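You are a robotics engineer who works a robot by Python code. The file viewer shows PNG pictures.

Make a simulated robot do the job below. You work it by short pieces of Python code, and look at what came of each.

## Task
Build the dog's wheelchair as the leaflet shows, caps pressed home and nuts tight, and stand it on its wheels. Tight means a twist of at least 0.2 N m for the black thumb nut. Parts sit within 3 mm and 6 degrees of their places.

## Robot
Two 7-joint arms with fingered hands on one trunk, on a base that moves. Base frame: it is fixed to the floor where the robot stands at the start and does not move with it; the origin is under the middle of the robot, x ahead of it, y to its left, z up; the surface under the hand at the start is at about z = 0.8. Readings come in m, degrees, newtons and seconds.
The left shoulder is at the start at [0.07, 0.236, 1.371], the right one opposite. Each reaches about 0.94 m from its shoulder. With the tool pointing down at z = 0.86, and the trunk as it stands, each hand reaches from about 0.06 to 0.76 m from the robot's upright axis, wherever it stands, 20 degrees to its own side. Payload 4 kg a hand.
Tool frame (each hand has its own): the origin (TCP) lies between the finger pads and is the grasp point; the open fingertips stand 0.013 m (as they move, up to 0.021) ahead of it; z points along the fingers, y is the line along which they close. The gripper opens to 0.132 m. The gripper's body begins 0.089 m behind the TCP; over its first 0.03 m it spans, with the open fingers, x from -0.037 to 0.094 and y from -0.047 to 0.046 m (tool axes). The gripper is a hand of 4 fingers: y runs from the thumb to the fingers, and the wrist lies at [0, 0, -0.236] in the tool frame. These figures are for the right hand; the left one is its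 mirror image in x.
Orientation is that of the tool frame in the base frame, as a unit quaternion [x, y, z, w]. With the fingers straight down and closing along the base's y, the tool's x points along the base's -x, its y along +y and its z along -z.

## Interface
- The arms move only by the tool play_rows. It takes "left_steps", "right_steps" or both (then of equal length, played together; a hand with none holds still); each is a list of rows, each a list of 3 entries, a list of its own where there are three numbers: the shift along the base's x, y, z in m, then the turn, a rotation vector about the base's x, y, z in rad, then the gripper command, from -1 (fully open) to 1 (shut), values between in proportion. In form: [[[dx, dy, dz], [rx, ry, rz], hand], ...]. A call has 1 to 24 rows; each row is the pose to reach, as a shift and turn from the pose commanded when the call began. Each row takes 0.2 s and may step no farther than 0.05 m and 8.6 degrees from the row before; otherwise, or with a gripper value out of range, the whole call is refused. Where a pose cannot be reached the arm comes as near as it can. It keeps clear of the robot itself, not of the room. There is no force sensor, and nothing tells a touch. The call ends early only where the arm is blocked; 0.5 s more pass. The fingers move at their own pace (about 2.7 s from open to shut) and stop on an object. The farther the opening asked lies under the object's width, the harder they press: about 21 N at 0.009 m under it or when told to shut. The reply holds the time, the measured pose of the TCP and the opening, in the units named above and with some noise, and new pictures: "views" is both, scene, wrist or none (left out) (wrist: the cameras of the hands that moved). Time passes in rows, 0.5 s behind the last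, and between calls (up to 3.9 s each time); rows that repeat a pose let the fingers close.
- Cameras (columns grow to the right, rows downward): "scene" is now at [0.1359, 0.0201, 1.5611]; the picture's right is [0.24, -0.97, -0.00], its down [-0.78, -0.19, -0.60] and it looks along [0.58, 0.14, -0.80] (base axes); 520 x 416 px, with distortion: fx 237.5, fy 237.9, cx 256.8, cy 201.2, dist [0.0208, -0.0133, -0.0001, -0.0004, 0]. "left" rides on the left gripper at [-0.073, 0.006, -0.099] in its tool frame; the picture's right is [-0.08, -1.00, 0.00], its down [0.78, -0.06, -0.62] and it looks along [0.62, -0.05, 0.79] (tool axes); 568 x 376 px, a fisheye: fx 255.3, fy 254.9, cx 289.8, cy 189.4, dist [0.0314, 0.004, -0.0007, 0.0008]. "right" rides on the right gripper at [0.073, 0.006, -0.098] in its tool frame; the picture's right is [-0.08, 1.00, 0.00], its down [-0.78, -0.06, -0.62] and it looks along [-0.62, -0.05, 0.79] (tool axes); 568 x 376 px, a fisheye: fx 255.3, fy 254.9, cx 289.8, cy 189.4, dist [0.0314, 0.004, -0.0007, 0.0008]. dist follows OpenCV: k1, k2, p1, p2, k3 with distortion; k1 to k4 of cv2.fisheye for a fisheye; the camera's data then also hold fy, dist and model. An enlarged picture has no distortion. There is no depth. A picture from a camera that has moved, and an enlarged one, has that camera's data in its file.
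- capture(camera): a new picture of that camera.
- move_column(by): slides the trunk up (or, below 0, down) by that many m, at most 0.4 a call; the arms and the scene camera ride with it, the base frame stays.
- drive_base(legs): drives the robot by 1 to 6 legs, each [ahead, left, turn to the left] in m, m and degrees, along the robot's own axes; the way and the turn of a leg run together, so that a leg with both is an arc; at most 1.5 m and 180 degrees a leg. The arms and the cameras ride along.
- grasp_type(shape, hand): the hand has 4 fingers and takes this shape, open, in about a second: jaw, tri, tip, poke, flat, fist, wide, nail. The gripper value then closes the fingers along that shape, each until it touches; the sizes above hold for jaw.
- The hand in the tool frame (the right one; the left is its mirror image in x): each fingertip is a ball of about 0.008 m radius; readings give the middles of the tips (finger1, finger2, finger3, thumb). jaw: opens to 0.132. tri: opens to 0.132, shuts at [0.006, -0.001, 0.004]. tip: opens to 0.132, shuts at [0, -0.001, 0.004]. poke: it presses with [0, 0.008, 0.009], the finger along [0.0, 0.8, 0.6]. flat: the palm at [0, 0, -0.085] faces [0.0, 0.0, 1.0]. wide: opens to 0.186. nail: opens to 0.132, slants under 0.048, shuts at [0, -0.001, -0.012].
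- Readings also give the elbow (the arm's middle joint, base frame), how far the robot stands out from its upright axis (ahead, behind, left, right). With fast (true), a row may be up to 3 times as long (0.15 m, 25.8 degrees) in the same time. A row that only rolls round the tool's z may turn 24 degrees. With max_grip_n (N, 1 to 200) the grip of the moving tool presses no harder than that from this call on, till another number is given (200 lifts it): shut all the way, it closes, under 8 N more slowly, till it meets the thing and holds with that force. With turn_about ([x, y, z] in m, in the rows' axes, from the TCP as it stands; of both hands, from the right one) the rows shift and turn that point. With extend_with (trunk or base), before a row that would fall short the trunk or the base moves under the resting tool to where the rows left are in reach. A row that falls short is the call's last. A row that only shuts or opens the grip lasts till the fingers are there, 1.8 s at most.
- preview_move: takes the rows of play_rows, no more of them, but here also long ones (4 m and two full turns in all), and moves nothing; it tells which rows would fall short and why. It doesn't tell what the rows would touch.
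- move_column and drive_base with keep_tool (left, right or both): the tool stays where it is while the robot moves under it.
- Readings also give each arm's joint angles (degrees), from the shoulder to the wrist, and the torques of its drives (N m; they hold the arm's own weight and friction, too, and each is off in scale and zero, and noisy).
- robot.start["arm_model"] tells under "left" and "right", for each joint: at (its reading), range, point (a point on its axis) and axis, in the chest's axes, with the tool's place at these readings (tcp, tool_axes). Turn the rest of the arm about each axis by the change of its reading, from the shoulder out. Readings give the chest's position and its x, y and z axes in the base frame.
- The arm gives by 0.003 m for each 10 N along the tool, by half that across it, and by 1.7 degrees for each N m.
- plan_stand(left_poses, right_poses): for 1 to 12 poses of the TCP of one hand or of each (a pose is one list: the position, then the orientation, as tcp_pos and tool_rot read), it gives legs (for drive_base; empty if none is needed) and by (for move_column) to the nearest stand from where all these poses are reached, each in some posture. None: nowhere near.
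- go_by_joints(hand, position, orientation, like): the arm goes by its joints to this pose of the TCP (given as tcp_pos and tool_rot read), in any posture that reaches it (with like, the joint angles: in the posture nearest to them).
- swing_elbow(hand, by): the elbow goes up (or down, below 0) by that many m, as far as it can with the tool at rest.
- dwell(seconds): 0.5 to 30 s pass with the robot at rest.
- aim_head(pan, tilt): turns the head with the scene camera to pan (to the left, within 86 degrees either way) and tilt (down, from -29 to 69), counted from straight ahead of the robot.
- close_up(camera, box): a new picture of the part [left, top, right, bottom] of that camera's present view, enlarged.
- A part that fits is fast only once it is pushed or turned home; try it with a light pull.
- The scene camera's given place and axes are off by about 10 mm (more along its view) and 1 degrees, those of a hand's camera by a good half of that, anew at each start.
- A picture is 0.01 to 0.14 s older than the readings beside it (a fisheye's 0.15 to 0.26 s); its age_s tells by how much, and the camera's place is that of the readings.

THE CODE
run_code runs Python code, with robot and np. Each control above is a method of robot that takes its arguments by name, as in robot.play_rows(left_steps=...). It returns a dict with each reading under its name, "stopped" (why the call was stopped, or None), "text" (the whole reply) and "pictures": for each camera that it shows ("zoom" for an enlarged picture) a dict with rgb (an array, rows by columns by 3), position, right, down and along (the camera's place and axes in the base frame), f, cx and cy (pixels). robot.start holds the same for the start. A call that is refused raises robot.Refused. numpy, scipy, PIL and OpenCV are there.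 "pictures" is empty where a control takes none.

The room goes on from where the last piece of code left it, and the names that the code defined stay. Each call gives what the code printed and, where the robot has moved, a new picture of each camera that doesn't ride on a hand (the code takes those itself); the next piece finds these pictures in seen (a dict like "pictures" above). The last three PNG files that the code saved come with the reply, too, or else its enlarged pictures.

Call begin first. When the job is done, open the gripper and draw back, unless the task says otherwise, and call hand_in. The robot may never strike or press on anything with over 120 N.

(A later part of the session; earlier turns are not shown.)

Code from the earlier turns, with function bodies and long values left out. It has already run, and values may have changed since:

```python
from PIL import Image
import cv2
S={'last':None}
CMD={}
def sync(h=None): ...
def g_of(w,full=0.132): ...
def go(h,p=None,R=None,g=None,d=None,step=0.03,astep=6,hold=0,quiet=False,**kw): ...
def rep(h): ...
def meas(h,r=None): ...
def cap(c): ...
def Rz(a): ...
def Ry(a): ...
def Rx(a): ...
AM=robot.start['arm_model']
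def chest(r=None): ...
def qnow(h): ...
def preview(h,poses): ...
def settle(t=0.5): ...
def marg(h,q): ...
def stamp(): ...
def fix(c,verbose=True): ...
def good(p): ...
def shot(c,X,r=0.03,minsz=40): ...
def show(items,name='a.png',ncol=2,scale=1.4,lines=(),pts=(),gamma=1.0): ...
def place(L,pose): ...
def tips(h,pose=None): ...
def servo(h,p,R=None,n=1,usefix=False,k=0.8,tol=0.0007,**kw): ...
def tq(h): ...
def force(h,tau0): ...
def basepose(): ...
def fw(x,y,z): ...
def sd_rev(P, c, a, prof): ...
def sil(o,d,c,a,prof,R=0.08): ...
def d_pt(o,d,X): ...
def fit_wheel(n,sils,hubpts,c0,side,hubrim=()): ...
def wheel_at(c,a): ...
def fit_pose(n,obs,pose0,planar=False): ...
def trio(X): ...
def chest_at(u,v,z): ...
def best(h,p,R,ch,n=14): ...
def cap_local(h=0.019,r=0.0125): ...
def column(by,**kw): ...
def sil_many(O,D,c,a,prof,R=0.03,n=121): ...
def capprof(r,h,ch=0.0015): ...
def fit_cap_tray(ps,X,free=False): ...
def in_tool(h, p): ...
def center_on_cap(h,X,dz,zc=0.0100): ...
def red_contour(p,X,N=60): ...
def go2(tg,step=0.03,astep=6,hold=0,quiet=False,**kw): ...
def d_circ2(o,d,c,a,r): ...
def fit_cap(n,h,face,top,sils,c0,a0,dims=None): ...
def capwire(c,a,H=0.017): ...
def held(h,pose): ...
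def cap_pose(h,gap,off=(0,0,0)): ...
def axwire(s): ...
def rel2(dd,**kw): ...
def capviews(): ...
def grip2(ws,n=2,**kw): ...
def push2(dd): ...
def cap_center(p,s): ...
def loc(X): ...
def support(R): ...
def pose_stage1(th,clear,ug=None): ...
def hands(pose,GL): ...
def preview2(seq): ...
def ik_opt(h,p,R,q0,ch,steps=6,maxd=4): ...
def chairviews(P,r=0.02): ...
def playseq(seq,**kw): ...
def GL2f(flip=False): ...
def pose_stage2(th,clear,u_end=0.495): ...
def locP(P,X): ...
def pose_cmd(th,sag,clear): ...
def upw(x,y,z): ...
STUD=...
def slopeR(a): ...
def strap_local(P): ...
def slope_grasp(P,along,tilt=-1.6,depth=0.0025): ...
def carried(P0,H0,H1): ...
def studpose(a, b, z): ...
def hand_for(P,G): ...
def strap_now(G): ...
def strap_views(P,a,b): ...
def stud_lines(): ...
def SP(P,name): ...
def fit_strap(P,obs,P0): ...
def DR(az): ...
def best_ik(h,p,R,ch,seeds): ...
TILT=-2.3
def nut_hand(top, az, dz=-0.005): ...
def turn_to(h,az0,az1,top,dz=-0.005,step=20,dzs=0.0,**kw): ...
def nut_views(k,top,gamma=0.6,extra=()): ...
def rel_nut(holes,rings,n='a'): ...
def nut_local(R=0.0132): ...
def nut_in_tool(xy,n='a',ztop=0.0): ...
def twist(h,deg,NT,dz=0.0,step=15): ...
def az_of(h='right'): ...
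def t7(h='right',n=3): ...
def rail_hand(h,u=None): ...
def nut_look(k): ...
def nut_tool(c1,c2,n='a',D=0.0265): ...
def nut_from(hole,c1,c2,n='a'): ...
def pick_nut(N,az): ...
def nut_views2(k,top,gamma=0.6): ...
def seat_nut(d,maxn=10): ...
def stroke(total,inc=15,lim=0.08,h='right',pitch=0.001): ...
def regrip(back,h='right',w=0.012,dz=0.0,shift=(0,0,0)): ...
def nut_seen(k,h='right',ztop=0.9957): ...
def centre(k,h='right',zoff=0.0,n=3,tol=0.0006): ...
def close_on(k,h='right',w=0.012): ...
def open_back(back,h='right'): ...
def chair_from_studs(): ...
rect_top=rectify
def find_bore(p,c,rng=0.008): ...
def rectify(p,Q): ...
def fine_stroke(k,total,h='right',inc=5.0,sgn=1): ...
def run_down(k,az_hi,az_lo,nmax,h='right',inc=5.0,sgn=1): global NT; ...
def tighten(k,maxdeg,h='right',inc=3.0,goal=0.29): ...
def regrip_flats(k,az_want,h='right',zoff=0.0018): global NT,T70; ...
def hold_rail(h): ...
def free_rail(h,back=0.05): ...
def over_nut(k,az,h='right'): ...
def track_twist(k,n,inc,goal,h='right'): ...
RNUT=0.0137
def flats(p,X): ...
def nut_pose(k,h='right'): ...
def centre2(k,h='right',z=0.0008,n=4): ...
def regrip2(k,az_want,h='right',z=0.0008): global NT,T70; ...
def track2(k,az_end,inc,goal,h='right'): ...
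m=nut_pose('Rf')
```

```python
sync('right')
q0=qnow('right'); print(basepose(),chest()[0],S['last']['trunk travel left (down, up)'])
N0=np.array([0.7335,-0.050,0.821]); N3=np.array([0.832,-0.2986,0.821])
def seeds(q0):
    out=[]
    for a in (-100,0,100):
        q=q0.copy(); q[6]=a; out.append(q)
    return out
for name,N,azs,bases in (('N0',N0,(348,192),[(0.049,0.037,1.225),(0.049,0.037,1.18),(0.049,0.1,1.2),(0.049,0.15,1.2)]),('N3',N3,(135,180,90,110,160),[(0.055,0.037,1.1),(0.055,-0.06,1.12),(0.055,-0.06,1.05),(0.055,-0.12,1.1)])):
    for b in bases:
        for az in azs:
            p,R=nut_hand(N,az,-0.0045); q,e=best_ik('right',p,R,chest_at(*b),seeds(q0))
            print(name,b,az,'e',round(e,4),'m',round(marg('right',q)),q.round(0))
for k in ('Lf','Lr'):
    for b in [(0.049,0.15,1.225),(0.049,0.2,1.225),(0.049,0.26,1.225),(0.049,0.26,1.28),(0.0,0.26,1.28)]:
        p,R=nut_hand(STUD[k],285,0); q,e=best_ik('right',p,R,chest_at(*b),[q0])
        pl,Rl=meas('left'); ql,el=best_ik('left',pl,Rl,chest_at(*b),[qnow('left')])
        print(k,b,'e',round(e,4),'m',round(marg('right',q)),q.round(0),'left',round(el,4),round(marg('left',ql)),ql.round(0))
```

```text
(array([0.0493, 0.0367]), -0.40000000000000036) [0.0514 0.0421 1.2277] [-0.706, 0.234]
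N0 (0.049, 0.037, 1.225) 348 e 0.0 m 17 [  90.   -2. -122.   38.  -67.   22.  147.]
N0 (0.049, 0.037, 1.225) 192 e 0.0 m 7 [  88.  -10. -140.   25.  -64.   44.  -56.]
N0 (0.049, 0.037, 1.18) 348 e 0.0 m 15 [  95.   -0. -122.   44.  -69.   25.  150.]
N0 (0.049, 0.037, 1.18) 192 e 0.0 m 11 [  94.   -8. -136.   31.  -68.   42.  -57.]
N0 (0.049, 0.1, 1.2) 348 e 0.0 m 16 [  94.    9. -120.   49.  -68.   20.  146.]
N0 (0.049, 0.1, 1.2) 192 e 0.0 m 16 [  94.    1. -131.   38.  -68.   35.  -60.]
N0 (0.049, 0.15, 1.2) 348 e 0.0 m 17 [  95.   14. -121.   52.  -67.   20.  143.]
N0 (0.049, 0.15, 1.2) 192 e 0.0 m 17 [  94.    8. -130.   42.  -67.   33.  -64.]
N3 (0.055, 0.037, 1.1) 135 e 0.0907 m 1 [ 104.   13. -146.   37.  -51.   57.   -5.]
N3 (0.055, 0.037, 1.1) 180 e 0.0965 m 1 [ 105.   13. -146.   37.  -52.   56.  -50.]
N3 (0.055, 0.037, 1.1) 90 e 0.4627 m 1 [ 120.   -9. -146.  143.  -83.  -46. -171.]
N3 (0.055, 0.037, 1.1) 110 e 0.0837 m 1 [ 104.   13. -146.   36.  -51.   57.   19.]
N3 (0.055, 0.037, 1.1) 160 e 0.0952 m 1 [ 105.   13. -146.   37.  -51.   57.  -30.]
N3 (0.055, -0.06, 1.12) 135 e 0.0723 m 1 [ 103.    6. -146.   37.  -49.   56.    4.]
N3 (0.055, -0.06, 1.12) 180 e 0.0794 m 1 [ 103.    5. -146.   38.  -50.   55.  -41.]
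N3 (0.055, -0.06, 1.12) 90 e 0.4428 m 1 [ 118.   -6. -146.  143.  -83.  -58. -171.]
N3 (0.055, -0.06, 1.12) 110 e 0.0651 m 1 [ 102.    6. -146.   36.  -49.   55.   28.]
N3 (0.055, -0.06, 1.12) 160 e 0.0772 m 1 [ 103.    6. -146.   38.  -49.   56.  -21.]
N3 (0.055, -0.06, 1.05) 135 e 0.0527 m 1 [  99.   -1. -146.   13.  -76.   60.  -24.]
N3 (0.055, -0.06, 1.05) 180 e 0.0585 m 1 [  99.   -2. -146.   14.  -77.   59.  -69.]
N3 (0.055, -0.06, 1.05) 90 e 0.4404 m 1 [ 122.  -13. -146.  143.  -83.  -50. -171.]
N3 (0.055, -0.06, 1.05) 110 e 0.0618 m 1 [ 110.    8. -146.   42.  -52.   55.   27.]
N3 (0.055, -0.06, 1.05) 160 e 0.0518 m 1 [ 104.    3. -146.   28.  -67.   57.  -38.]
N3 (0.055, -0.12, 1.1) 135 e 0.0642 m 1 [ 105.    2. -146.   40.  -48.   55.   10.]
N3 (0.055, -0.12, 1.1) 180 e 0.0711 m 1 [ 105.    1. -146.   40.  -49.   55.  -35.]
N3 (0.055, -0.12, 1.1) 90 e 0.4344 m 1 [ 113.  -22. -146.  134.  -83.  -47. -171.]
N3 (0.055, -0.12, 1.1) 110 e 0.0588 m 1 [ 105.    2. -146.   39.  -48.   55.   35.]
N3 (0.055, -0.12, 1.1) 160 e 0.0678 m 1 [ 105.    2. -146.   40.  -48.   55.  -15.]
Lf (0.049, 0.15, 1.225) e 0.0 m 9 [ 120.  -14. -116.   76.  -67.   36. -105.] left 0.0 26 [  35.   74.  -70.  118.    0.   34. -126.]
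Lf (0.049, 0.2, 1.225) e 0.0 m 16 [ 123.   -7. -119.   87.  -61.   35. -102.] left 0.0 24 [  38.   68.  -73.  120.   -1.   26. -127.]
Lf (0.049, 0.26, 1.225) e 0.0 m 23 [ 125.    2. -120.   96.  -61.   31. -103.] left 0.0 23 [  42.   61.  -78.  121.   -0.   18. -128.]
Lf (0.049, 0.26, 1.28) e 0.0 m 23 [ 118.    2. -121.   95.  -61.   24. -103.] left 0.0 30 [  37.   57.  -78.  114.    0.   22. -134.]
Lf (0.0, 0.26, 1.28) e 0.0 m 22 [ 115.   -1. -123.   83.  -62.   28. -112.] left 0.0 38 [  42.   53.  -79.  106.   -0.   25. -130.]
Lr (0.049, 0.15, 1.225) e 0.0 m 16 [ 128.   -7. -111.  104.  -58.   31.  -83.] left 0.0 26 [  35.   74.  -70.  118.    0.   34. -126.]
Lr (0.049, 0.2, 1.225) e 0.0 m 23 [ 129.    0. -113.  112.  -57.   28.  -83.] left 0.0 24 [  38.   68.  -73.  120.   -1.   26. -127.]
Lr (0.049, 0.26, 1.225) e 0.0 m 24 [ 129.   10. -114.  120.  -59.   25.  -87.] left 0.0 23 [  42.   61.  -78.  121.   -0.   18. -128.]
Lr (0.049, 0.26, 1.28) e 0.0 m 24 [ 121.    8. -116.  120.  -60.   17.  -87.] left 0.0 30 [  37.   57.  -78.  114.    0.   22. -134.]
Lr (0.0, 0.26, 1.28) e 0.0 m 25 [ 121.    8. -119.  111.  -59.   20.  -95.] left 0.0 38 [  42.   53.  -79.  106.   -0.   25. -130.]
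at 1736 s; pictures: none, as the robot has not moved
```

```python
print(S['last']['text'][:2500])
rng=np.random.default_rng(0); rg=np.array(AM['right']['range'])
def chest_y(u,v,z,yaw): return np.array([u,v,z])+Rz(yaw).apply([0.0047,0,0]),Rz(yaw)
def search(p,R,ch,n=14):
    sd=[rg[:,0]+rng.random(7)*(rg[:,1]-rg[:,0]) for i in range(n)]+seeds(q0)
    return best_ik('right',p,R,ch,sd)
for b in [(0.055,-0.06,1.1,0),(0.055,-0.06,1.2,0),(0.05,-0.06,1.15,15),(0.05,-0.06,1.2,25),(0.05,-0.15,1.2,25)]:
    for az in (135,):
        p,R=nut_hand(N3,az,-0.0045); q,e=search(p,R,chest_y(*b)); print(b,az,round(e,4),round(marg('right',q)),q.round(0))
show([shot('scene',[N3],0.05),shot('scene',[N0],0.05),good(cap('scene'))],'a.png',2,1.3,gamma=0.8)
```

```text
time: 1736.0
left_tcp_pos: [0.7335, 0.3879, 0.9679]
left_tool_rot: [0.013, 0.726, -0.687, -0.009]
left_gripper_width: 0.0123
left_shape: jaw
left_fingertips: [[-0.0231, 0.012, 0.0056], [0.0005, 0.0124, 0.0052], [0.0228, 0.0124, 0.0054], [0.0003, -0.0155, 0.0033]]
left_joint angles: [78.1, 83.9, -120.6, 110.3, 15.6, 50.9, -118.9]
left_joint torques: [8.73, 2.93, 9.28, 2.42, 1.79, 0.81, -0.11]
left_elbow: [0.5267, 0.8132, 1.1993]
right_tcp_pos: [0.7831, 0.2109, 1.0626]
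right_tool_rot: [0.999, -0.044, -0.002, 0.019]
right_gripper_width: 0.0362
right_shape: tip
right_fingertips: [[0.0233, 0.1028, -0.0116], [0.0001, 0.027, 0.0057], [-0.0232, 0.102, -0.012], [-0.0003, -0.0281, 0.0044]]
right_joint angles: [128.5, -8.6, -121.5, 76.7, -64.5, 44.8, -106.3]
right_joint torques: [19.18, 5.33, 7.25, -4.64, -0.21, 0.05, -0.28]
right_elbow: [0.5338, 0.044, 1.4245]
right joints allow a turn about the tool's z of: [290.0, -80.0]
trunk travel left (down, up): [-0.706, 0.234]
robot x, y, heading: [0.2461, 0.288, -15.5]
stands out: [0.641, 0.288, 0.65, 0.298]
chest position: [0.2495, 0.2927, 1.2277]
chest axes: [[0.9638, -0.2666, -0.0031], [0.2666, 0.9638, -0.0023], [0.0036, 0.0014, 1.0]]
head pan, tilt: [-0.1, 50.1]
(0.055, -0.06, 1.1, 0) 135 0.0064 14 [  78.    1.    2.   16.    0.  -96. -136.]
(0.055, -0.06, 1.2, 0) 135 0.0178 18 [  68.    0.    2.   20.    0.  -89. -136.]
(0.05, -0.06, 1.15, 15) 135 0.0 8 [ 74.  12.   2.  16.  64. -94. 164.]
(0.05, -0.06, 1.2, 25) 135 0.0 16 [ 95.  21. 131.  41.  66.  34.  94.]
(0.05, -0.15, 1.2, 25) 135 0.0 17 [ 95.  12. 130.  42.  66.  33. 102.]
at 1736 s; pictures: a.png
```

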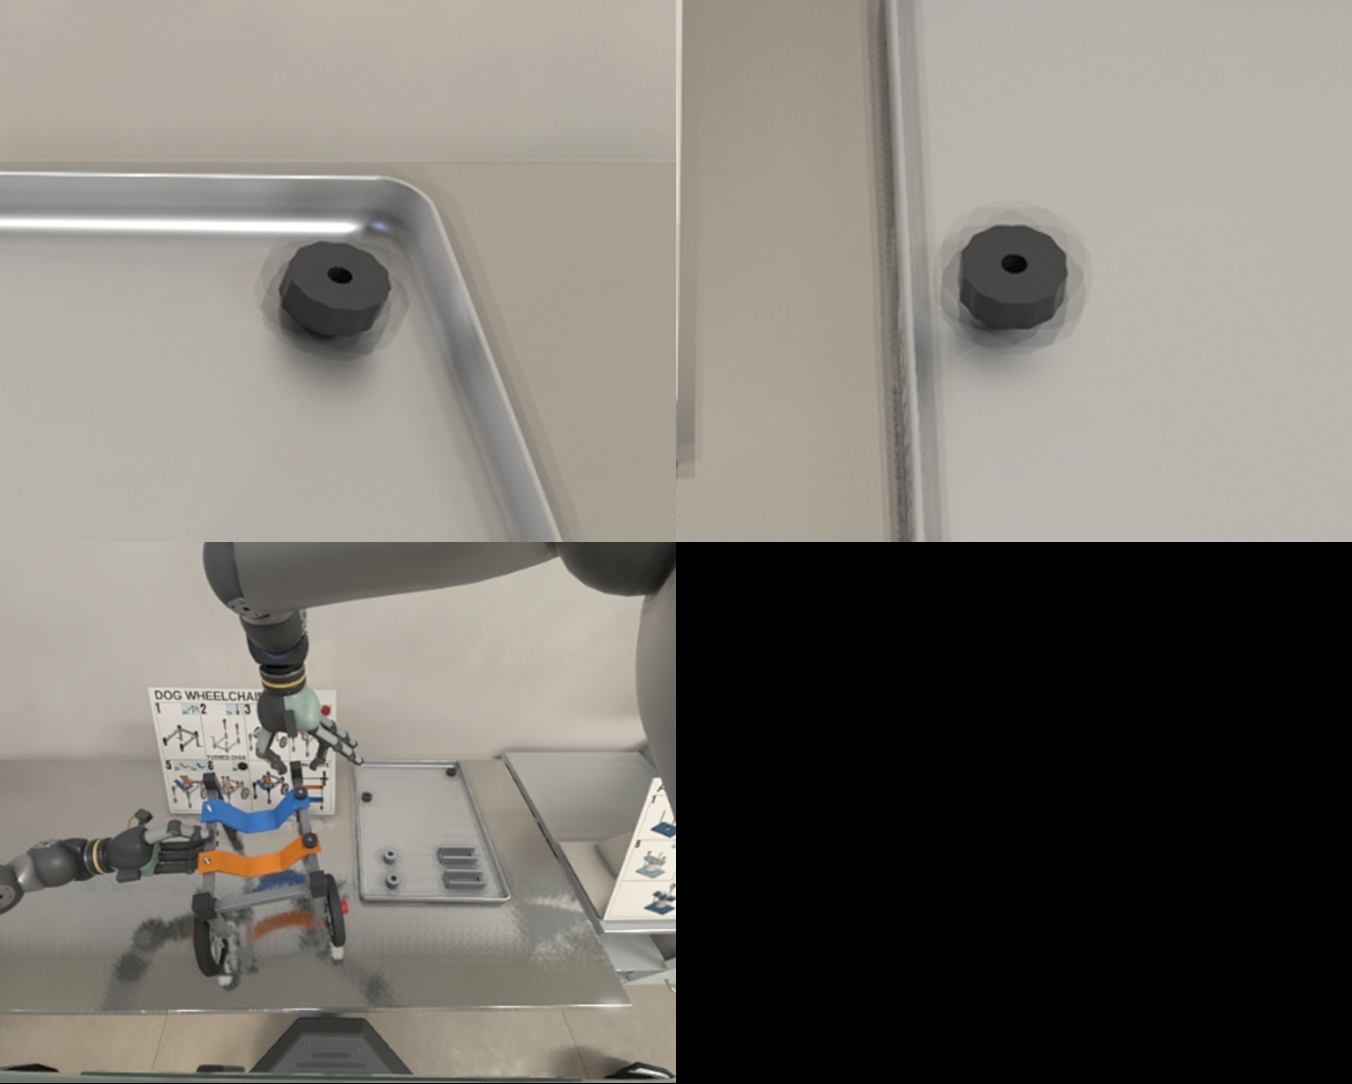

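```python
def lean_hand(top,az,lean,dz=-0.004):
    R=DR(az)*Rx(TILT)*Ry(lean); return np.array(top)+[0,0,dz]-R.apply([0,0,0.0045]),R
p,R=lean_hand(N3,225,35); print(R.apply([0,0,1]),R.apply([0,1,0]))
sync('right'); 
for b in [(0.049,0.037,1.225,0),(0.049,0.037,1.17,0),(0.049,0.1,1.2,0),(0.049,0.15,1.2,0),(0.049,-0.05,1.2,0)]:
    for lean in (25,35,45):
        p,R=lean_hand(N3,225,lean); q,e=best_ik('right',p,R,chest_y(*b),[q0]); print(b,lean,round(e,4),round(marg('right',q)),q.round(0))
for X in ([0.66,-0.10,0.821],[0.7335,-0.05,0.821]):
  for b in [(0.049,0.2,1.225,0),(0.049,0.24,1.225,0)]:
    p,R=nut_hand(X,192); q,e=best_ik('right',p,R,chest_y(*b),[q0]); print(X,b,round(e,4),round(marg('right',q)),q.round(0))
```

```text
[ 0.3823 -0.4288 -0.8185] [-0.7065 -0.7065  0.0401]
(0.049, 0.037, 1.225, 0) 25 0.0 8 [  83.    3. -139.   17.  -58.   19. -105.]
(0.049, 0.037, 1.225, 0) 35 0.0 24 [  73.   18.  -78.   37.  -60.  -45. -131.]
(0.049, 0.037, 1.225, 0) 45 0.0 30 [  69.   22.  -79.   48.  -54.  -57. -129.]
(0.049, 0.037, 1.17, 0) 25 0.0 18 [  90.    8. -124.   25.  -66.    7. -112.]
(0.049, 0.037, 1.17, 0) 35 0.0 18 [  90.   16. -114.   43.  -66.  -17. -106.]
(0.049, 0.037, 1.17, 0) 45 0.0 19 [  74.   23.  -78.   52.  -65.  -57. -122.]
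(0.049, 0.1, 1.2, 0) 25 0.0 12 [  87.   10. -135.   20.  -58.   17. -111.]
(0.049, 0.1, 1.2, 0) 35 0.0 22 [  80.   24.  -94.   39.  -62.  -31. -124.]
(0.049, 0.1, 1.2, 0) 45 0.0 29 [  72.   29.  -80.   52.  -55.  -53. -131.]
(0.049, 0.15, 1.2, 0) 25 0.0 1 [  84.   11. -146.   13.  -52.   28. -110.]
(0.049, 0.15, 1.2, 0) 35 0.0 26 [  82.   27.  -99.   37.  -58.  -25. -127.]
(0.049, 0.15, 1.2, 0) 45 0.0 32 [  75.   33.  -87.   51.  -52.  -45. -131.]
(0.049, -0.05, 1.2, 0) 25 0.0 2 [  85.   -6. -145.   15.  -62.   24.  -98.]
(0.049, -0.05, 1.2, 0) 35 0.0 17 [  77.    8.  -79.   32.  -67.  -47. -123.]
(0.049, -0.05, 1.2, 0) 45 0.0 21 [  73.   11.  -80.   43.  -63.  -59. -119.]
[0.66, -0.1, 0.821] (0.049, 0.2, 1.225, 0) 0.0 18 [  97.   32. -123.   71.  -66.   16.  -62.]
[0.66, -0.1, 0.821] (0.049, 0.24, 1.225, 0) 0.0 19 [  97.   35. -125.   69.  -65.   17.  -66.]
[0.7335, -0.05, 0.821] (0.049, 0.2, 1.225, 0) 0.0 17 [  92.   11. -130.   39.  -66.   32.  -68.]
[0.7335, -0.05, 0.821] (0.049, 0.24, 1.225, 0) 0.0 17 [  91.   14. -130.   37.  -67.   32.  -74.]
at 1736 s; pictures: none, as the robot has not moved
```

```python
p1=np.array([0.62,-0.08,1.06]); R1=DR(240)
pN,RN=lean_hand(N3,225,35); zN=RN.apply([0,0,1])
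p2=pN-0.14*zN; p3=pN-0.06*zN
t=preview('right',[(p1,R1),(p2,RN),(p3,RN),(pN,RN)])['text']; print(t[:700])
```

```text
every row is in reach
right fingertips at the last pose, as now bent (base frame): [[0.831, -0.298, 0.846], [0.891, -0.253, 0.815], [0.812, -0.265, 0.819], [0.938, -0.225, 0.815]]
at 1736 s; pictures: scene
```

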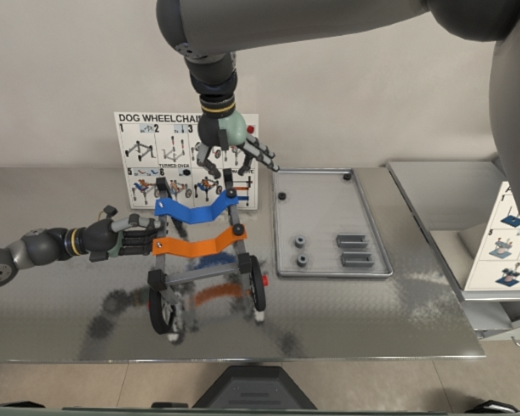

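```python
r=go('right',p1,R1,step=0.03)
r=go('right',p2,RN,step=0.03)
if not r.get('bad'):
    r=go('right',p3,RN,step=0.02); settle(); sync('right')
    fix('scene')
    pr=shot('right',[N3],0.035); ps=shot('scene',[N3,meas('right')[0]],0.04)
    show([pr,ps],'a.png',2,1.3,gamma=0.8,lines=place(nut_local(),(N3,Rz(0))))
    show([pr,ps],'b.png',2,1.3,gamma=0.8)
```

```text
right t 1737.9 pos [ 0.6197 -0.0795  1.0578] err mm [-0.3  0.5 -2.2] rot err [ 0.1 -0.4  0.2] w 0.036 q [126.7, 17.4, -122.2, 89.0, -70.7, 34.7, -82.8]
right t 1740.2 pos [ 0.7795 -0.2374  0.934 ] err mm [ 2.7 -0.8 -1.3] rot err [ 0.1 -0.1 -0.1] w 0.036 q [106.6, 14.6, -129.7, 69.9, -69.2, -7.6, -80.9]
right t 1741.5 pos [ 0.8083 -0.2712  0.8686] err mm [ 0.9 -0.3 -1.2] rot err [ 0.1 -0.3  0.1] w 0.036 q [95.3, 15.0, -126.5, 55.7, -63.6, -11.9, -91.4]
fix scene 130 [-0.31 -0.09 -0.02] [0.01 0.   0.  ] rms 0.05
at 1742 s; pictures: scene, a.png, b.png
```

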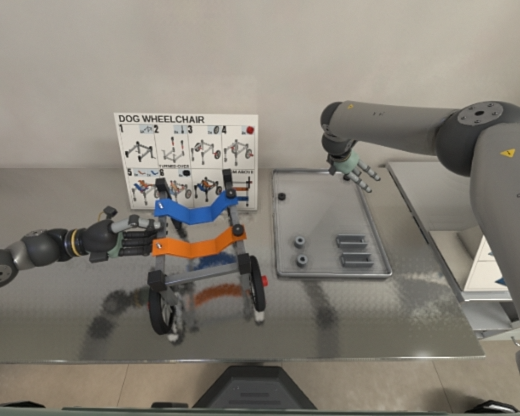

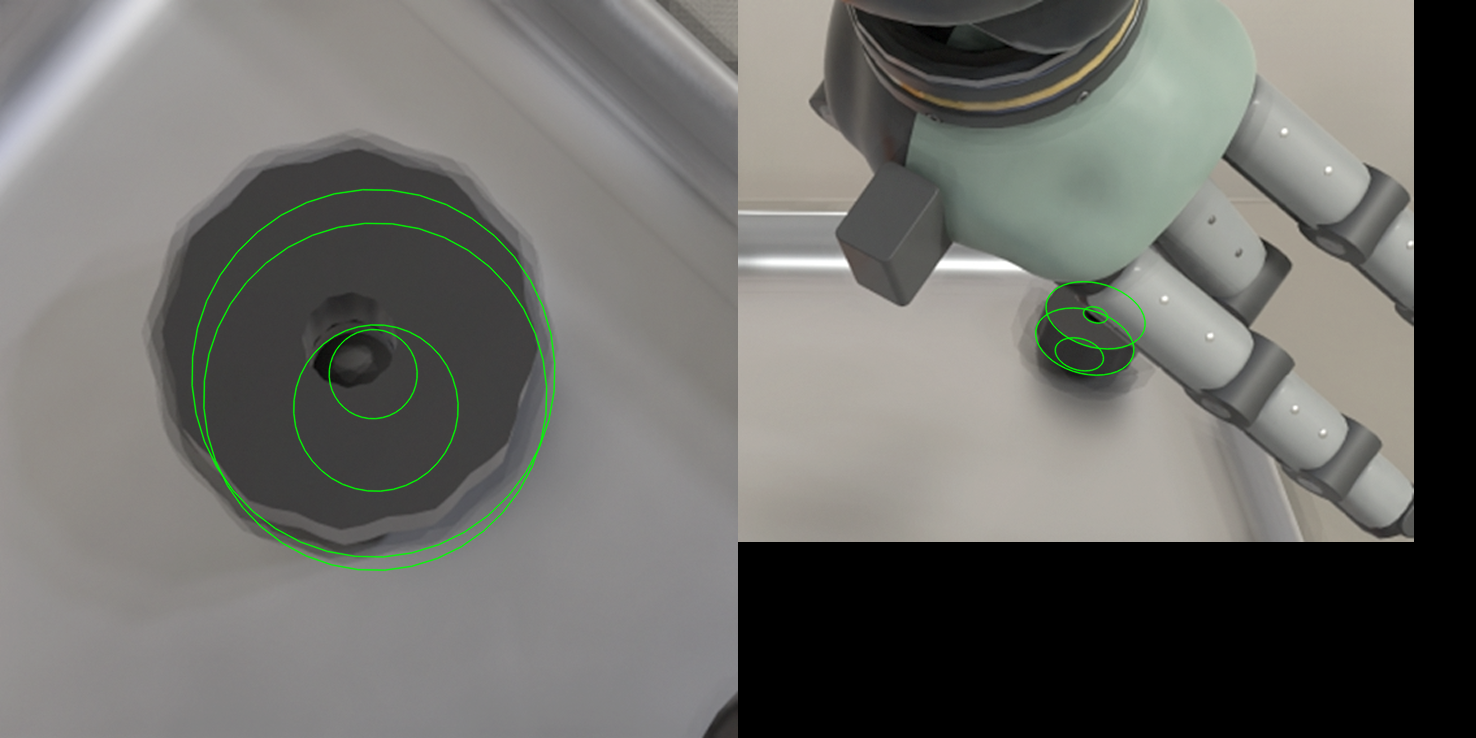

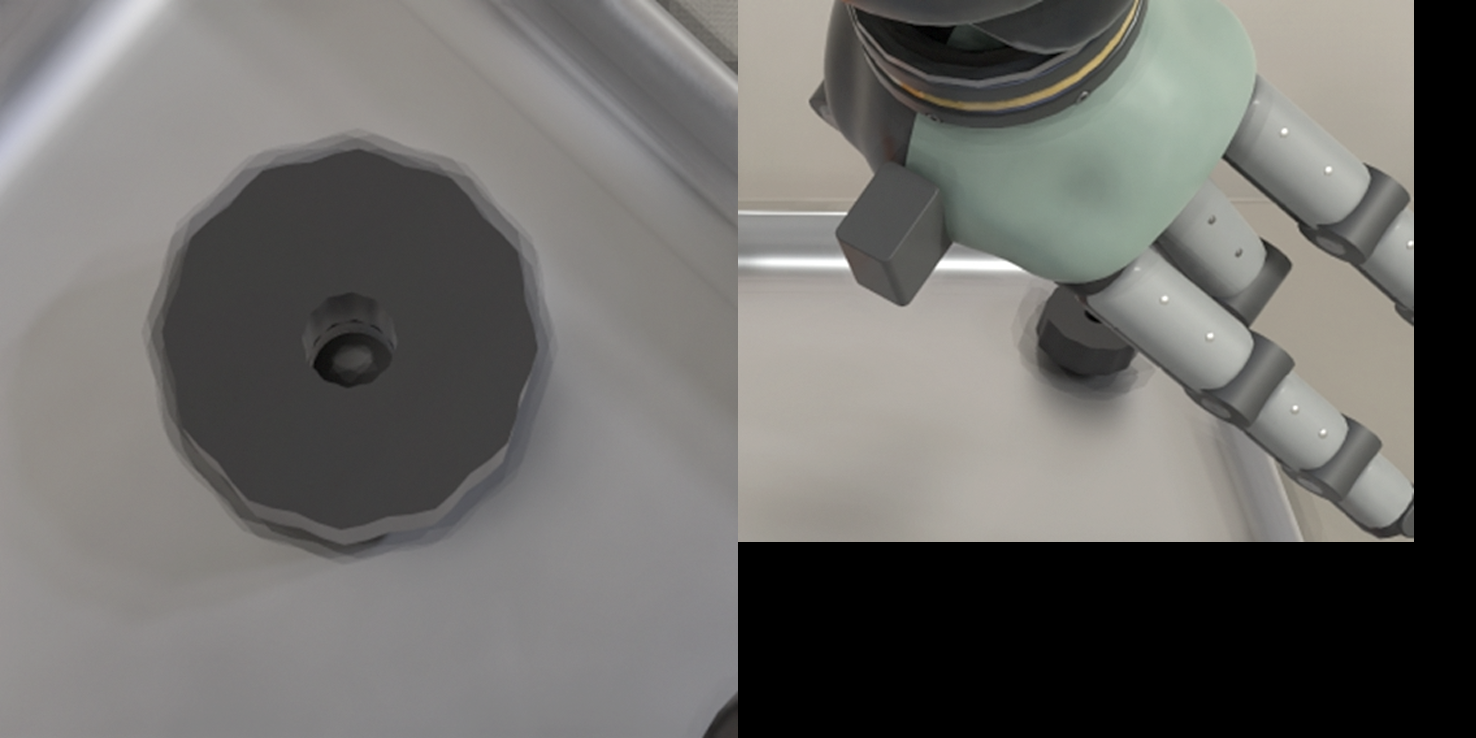

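```python
def nut_at(c,h='right',r=0.024):
    p=shot(h,[c],r); X,sc,im=find_bore(p,np.array(c)); s,fl,Rc=flats(p,X); o=p['position']; Xs=o+(X-o)*RNUT/Rc; tp,tR=p['tool']
    print('nut',X,'by size',Xs,'sc',round(sc,2),'fl',fl,'Rc',round(Rc,5),'in tool',(tR.inv().apply(Xs-tp)*1000).round(1))
    return dict(X0=X,X=Xs,xt=tR.inv().apply(Xs-tp),sc=sc,fl=fl,Rc=Rc,p=p)
print(nut_from((350,339),(162,333),(538,347),'b'))
m=nut_at(N3+[-0.001,0.002,0])
N3b=m['X0']; azp=m['fl']+30*round((225-m['fl'])/30); print(azp, m['p']['tool'][0]-meas('right')[0])
```

```text
nut [ 0.8349 -0.2994  0.821 ] dia 0.0273 flats at 24.4
(array([ 0.8349, -0.2994,  0.821 ]), np.float64(24.379563036909815))
nut [ 0.8349 -0.2993  0.821 ] by size [ 0.835  -0.2994  0.8205] sc 0.33 fl 24.0 Rc 0.01366 in tool [ 3.6 -0.  62.2]
234.0 [0.0004 0.0004 0.0006]
at 1742 s; pictures: 3482_zoom.png
```

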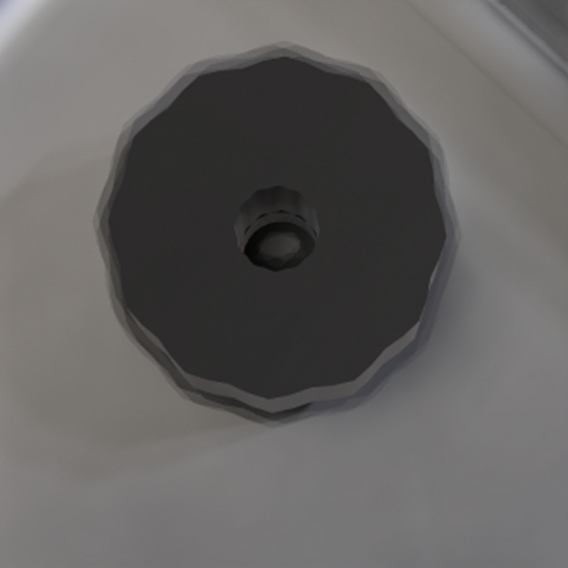

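```python
N3=np.array([0.835,-0.2994,0.8205])
pw=shot('right',[N3],0.075)
ims=[]
for z in (0.828,0.8165):
    im,g=rect_top(pw,np.array([N3[0],N3[1],z]),half=0.06,res=0.0002)
    im=np.ascontiguousarray((255*(im/255.)**0.8).astype(np.uint8)[::-1,::-1])
    for k in range(-60,61,10):
        cv2.line(im,(300+k*5,0),(300+k*5,600),(0,255,0),1) if k%10==0 else None; cv2.line(im,(0,300+k*5),(600,300+k*5),(0,255,0),1)
    ims.append(im)
Image.fromarray(np.hstack(ims)).save('a.png'); print(pw['position'])
show([pw],'b.png',1,1.3)
```

```text
[ 0.8097 -0.2773  0.9943]
at 1742 s; pictures: a.png, b.png
```

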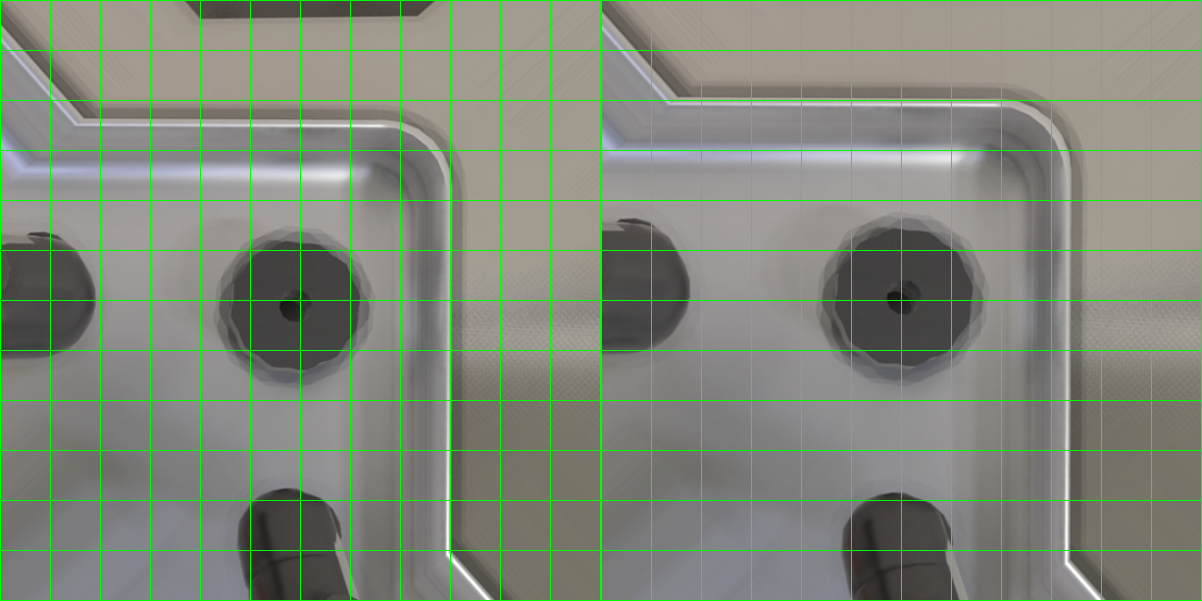

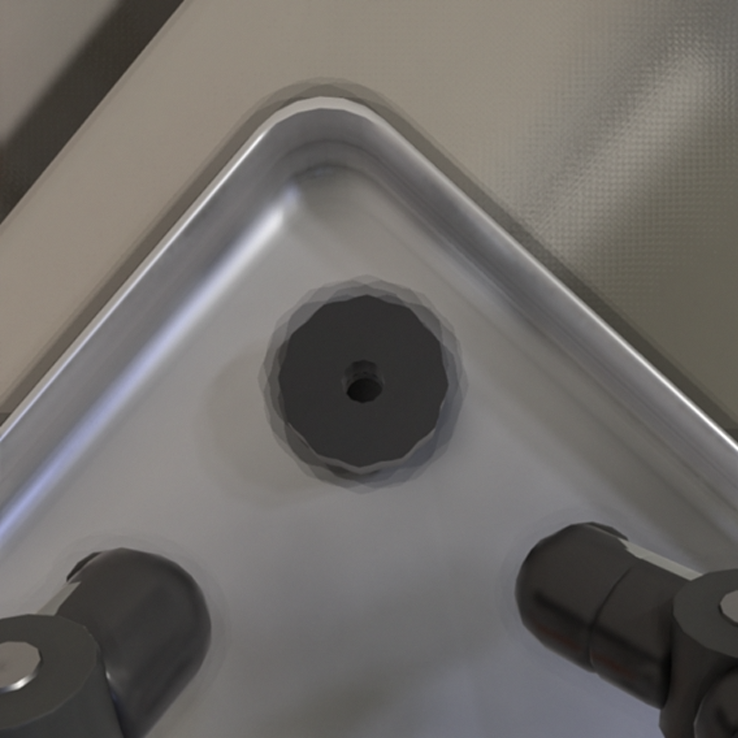

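```python
pN,RN=lean_hand(N3,215,35); zN=RN.apply([0,0,1])
go('right',pN-0.05*zN,RN,g=g_of(0.032),step=0.02,quiet=True); grip2({'right':0.032},n=2)
servo('right',pN-0.016*zN,RN,n=1,step=0.008); settle()
m=nut_at(N3); print('want in tool',(RN.inv().apply(N3-(pN-0.016*zN))*1000).round(1)); tips('right')
show([shot('right',[N3],0.05),shot('scene',[N3],0.06)],'a.png',2,1.3,gamma=0.8)
```

```text
right servo [ 0.8288 -0.2894  0.8333] err [-0.8  0.8 -0.4] [ 0.23  0.1  -0.08] q [  82.    -1.  -131.5   15.   -64.4    1.8  -98.4]
nut [ 0.8343 -0.2998  0.8205] by size [ 0.8343 -0.2998  0.8207] sc 0.4 fl 24.0 Rc 0.01372 in tool [ 3.6  0.8 17.4]
want in tool [ 2.3  0.2 17.2]
at 1748 s; pictures: scene, a.png
```

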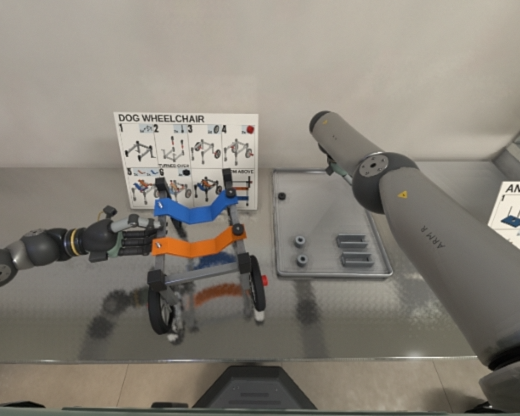

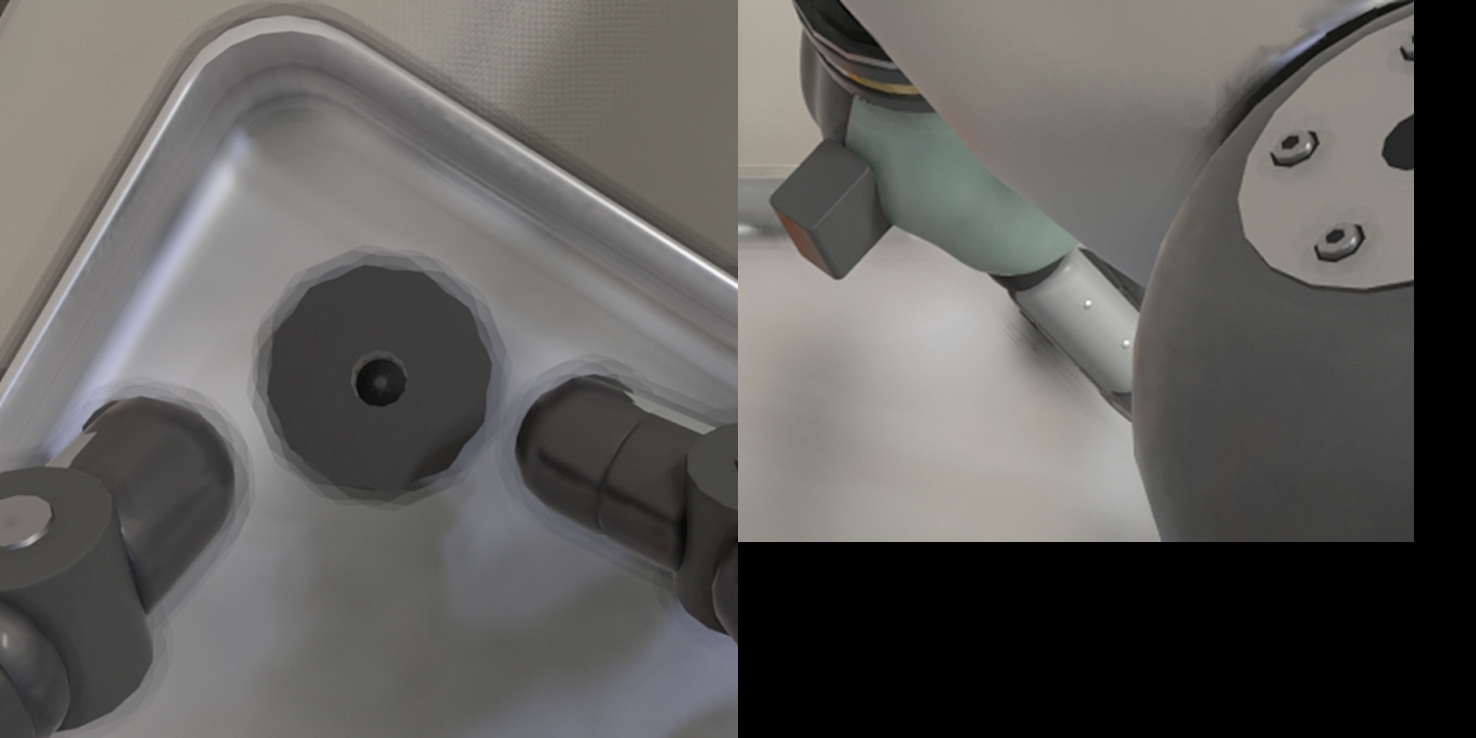

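```python
d=RN.apply([0.0011,0.0006,0.016]); t=preview('right',[(CMD['right'][0]+d,RN)])['text']; print(t[:300])
if t.startswith('every'):
    tau=tq('right'); r=go('right',d=d,step=0.004); settle(); print(force('right',tau).round(1), chest()[0])
    m=nut_at(N3); print('want',(RN.inv().apply(N3-pN)*1000).round(1))
    show([shot('right',[N3],0.05)],'a.png',1,1.3,gamma=0.8)
```

```text
every row is in reach
right fingertips at the last pose, as now bent (base frame): [[0.822, -0.284, 0.849], [0.893, -0.25, 0.818], [0.814, -0.25, 0.818], [0.939, -0.232, 0.817]]
right t 1749.4 pos [ 0.8278 -0.2988  0.8252] err mm [-5.9 -0.5  4.4] rot err [-0.3  0.8  0. ] w 0.0329 q [79.7, -3.6, -147.9, 11.3, -60.6, 16.1, -91.7]
[ 2.  -0.6 -5. ] [0.0521 0.0405 1.2269]
nut [ 0.8335 -0.3009  0.8205] by size [ 0.8335 -0.3009  0.8198] sc 0.42 fl 24.5 Rc 0.01363 in tool [ 1.3 -2.7  6.3]
want [2.3 0.2 1.2]
at 1750 s; pictures: scene, a.png
```

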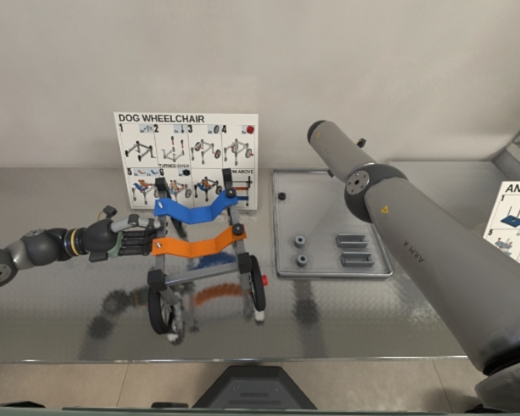

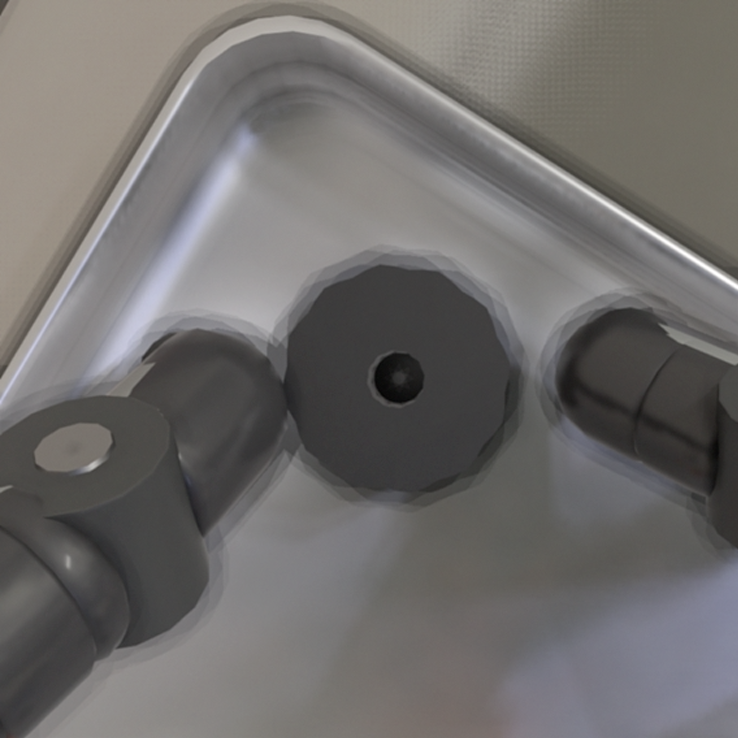

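```python
go('right',d=-0.05*zN,step=0.01); 
l0=meas('left'); column(-0.06,keep_tool='both'); print(meas('left')[0]-l0[0]); rep('right'); rep('left')
print(preview('right',[(pN-0.016*zN,RN),(pN,RN),(pN+0.02*zN,RN)])['text'][:200])
```

```text
right t 1751.5 pos [ 0.817  -0.273   0.8626] err mm [-1.6  0.8  0.8] rot err [-0.1  0.1 -0.3] w 0.0329 q [88.3, 5.8, -120.9, 32.2, -70.2, -10.2, -94.5]
column None [0.0514 0.0397 1.1658] [-0.646, 0.294]
[-0.0005  0.0001  0.0004]
right t 1753.7 pos [ 0.8166 -0.2733  0.8623] err mm [0. 0. 0.] rot err [0. 0. 0.] w 0.0329 q [94.4, 8.5, -117.7, 37.9, -75.8, -11.3, -94.5]
left t 1753.7 pos [0.4934 0.2604 0.9681] err mm [0. 0. 0.] rot err [0. 0. 0.] w 0.0129 q [79.8, 90.5, -111.2, 116.8, 6.5, 50.1, -116.0]
every row is in reach
right fingertips at the last pose, as now bent (base frame): [[0.828, -0.296, 0.831], [0.898, -0.261, 0.8], [0.814, -0.261, 0.804], [0.945, -0.243, 0.799]]
at 1754 s; pictures: scene
```

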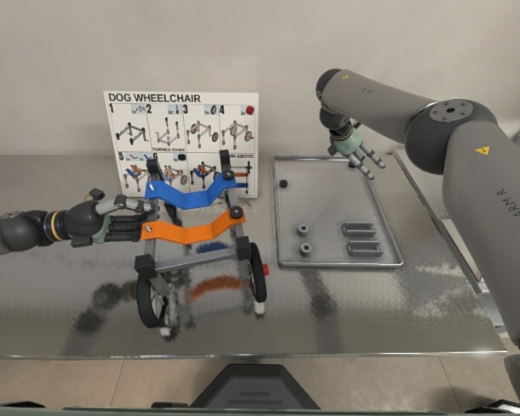

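```python
m=nut_at(N3); N3=np.array([*m['X0'][:2],0.8205])
pN,RN=lean_hand(N3,215,40); zN=RN.apply([0,0,1])
go('right',pN-0.04*zN,RN,step=0.01,quiet=True)
servo('right',pN-0.016*zN,RN,n=1,step=0.008); settle()
m=nut_at(N3); want=RN.inv().apply(N3-pN); d=m['xt']-want; print(d)
tau=tq('right'); r=go('right',d=RN.apply(d),step=0.004); settle(); print(force('right',tau).round(1))
m=nut_at(N3); print('want',(want*1000).round(1))
show([shot('right',[N3],0.05)],'a.png',1,1.3,gamma=0.8)
```

```text
nut [ 0.8335 -0.3009  0.8205] by size [ 0.8335 -0.3009  0.8204] sc 0.31 fl 24.5 Rc 0.01369 in tool [ 1.7  0.2 52.7]
right servo [ 0.8265 -0.2897  0.8322] err [-0.2 -0.5 -1. ] [ 0.07 -0.24 -0.22] q [  90.8    8.1 -120.5   37.   -71.1  -15.8  -93.1]
nut [ 0.8336 -0.3009  0.8205] by size [ 0.8337 -0.301   0.8198] sc 0.3 fl 24.5 Rc 0.01363 in tool [ 2.8 -0.4 17.4]
[ 0.0002 -0.0005  0.0159]
right t 1758.8 pos [ 0.8306 -0.2997  0.822 ] err mm [-1.8 -1.4  1.9] rot err [-0.5  0.7 -0.2] w 0.0329 q [88.5, 5.6, -121.9, 29.4, -69.4, -13.4, -97.4]
[ 2.4  0.6 -4. ]
nut [ 0.8338 -0.3014  0.8205] by size [ 0.8334 -0.3011  0.8275] sc 0.38 fl 24.5 Rc 0.0145 in tool [ 4.7 -0.4 -2.6]
want [2.6 0.2 1.4]
at 1759 s; pictures: scene, a.png
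```

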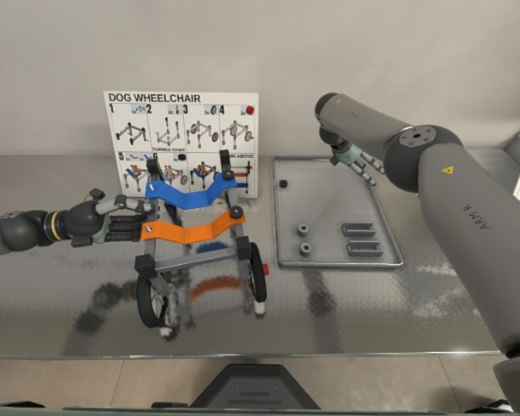

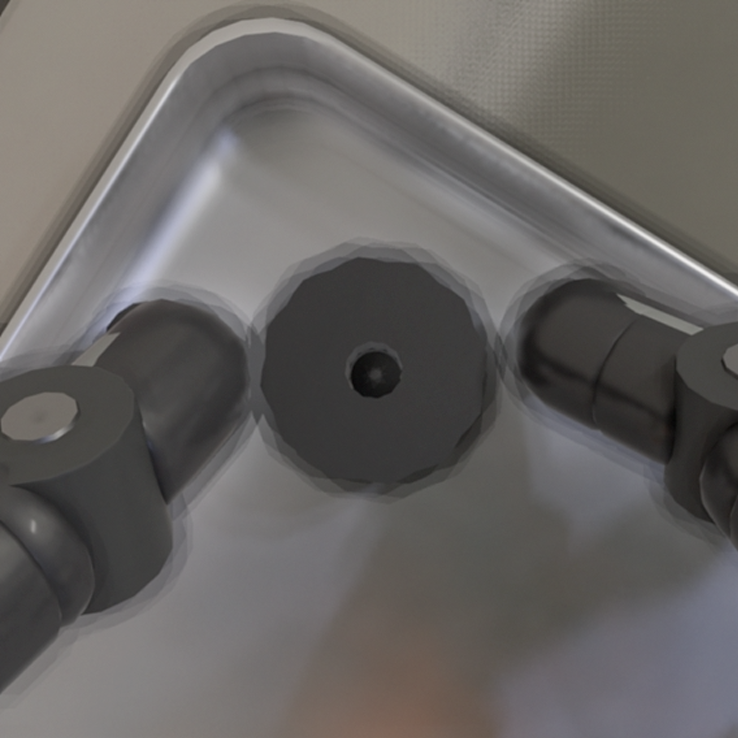

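```python
grip2({'right':0.027},n=2); settle(); rep('right'); print(force('right',tau).round(1))
grip2({'right':0.013},n=3); settle(); rep('right')
pa=shot('right',[N3],0.04)
go('right',d=[-0.004,0.004,0.03],step=0.005); settle()
pb=shot('right',[N3+[-0.004,0.004,0.03]],0.04)
show([pa,pb],'a.png',2,1.2,gamma=0.7); m=nut_at(N3+[-0.004,0.004,0.03])
```

```text
right t 1761.1 pos [ 0.8323 -0.3003  0.8226] err mm [-0.2 -2.1  2.5] rot err [-0.5  0.6  0.1] w 0.027 q [88.6, 5.8, -121.9, 29.7, -69.4, -13.4, -97.5]
[ 3.3  1.2 -5. ]
right t 1763.1 pos [ 0.8326 -0.2992  0.826 ] err mm [ 0.1 -1.   5.9] rot err [-0.6  0.3 -0. ] w 0.0183 q [88.8, 5.9, -121.9, 29.9, -69.3, -13.7, -97.3]
right t 1764.9 pos [ 0.8294 -0.2946  0.85  ] err mm [ 0.9 -0.4 -0.1] rot err [-0.2 -0.1 -0.1] w 0.0125 q [92.5, 8.5, -120.2, 37.1, -72.3, -15.2, -94.2]
nut [ 0.8236 -0.3043  0.8505] by size [ 0.8236 -0.3036  0.8574] sc 0.01 fl 24.0 Rc 0.0145 in tool [ 7.4  9.8 -2.8]
at 1765 s; pictures: scene, a.png
```

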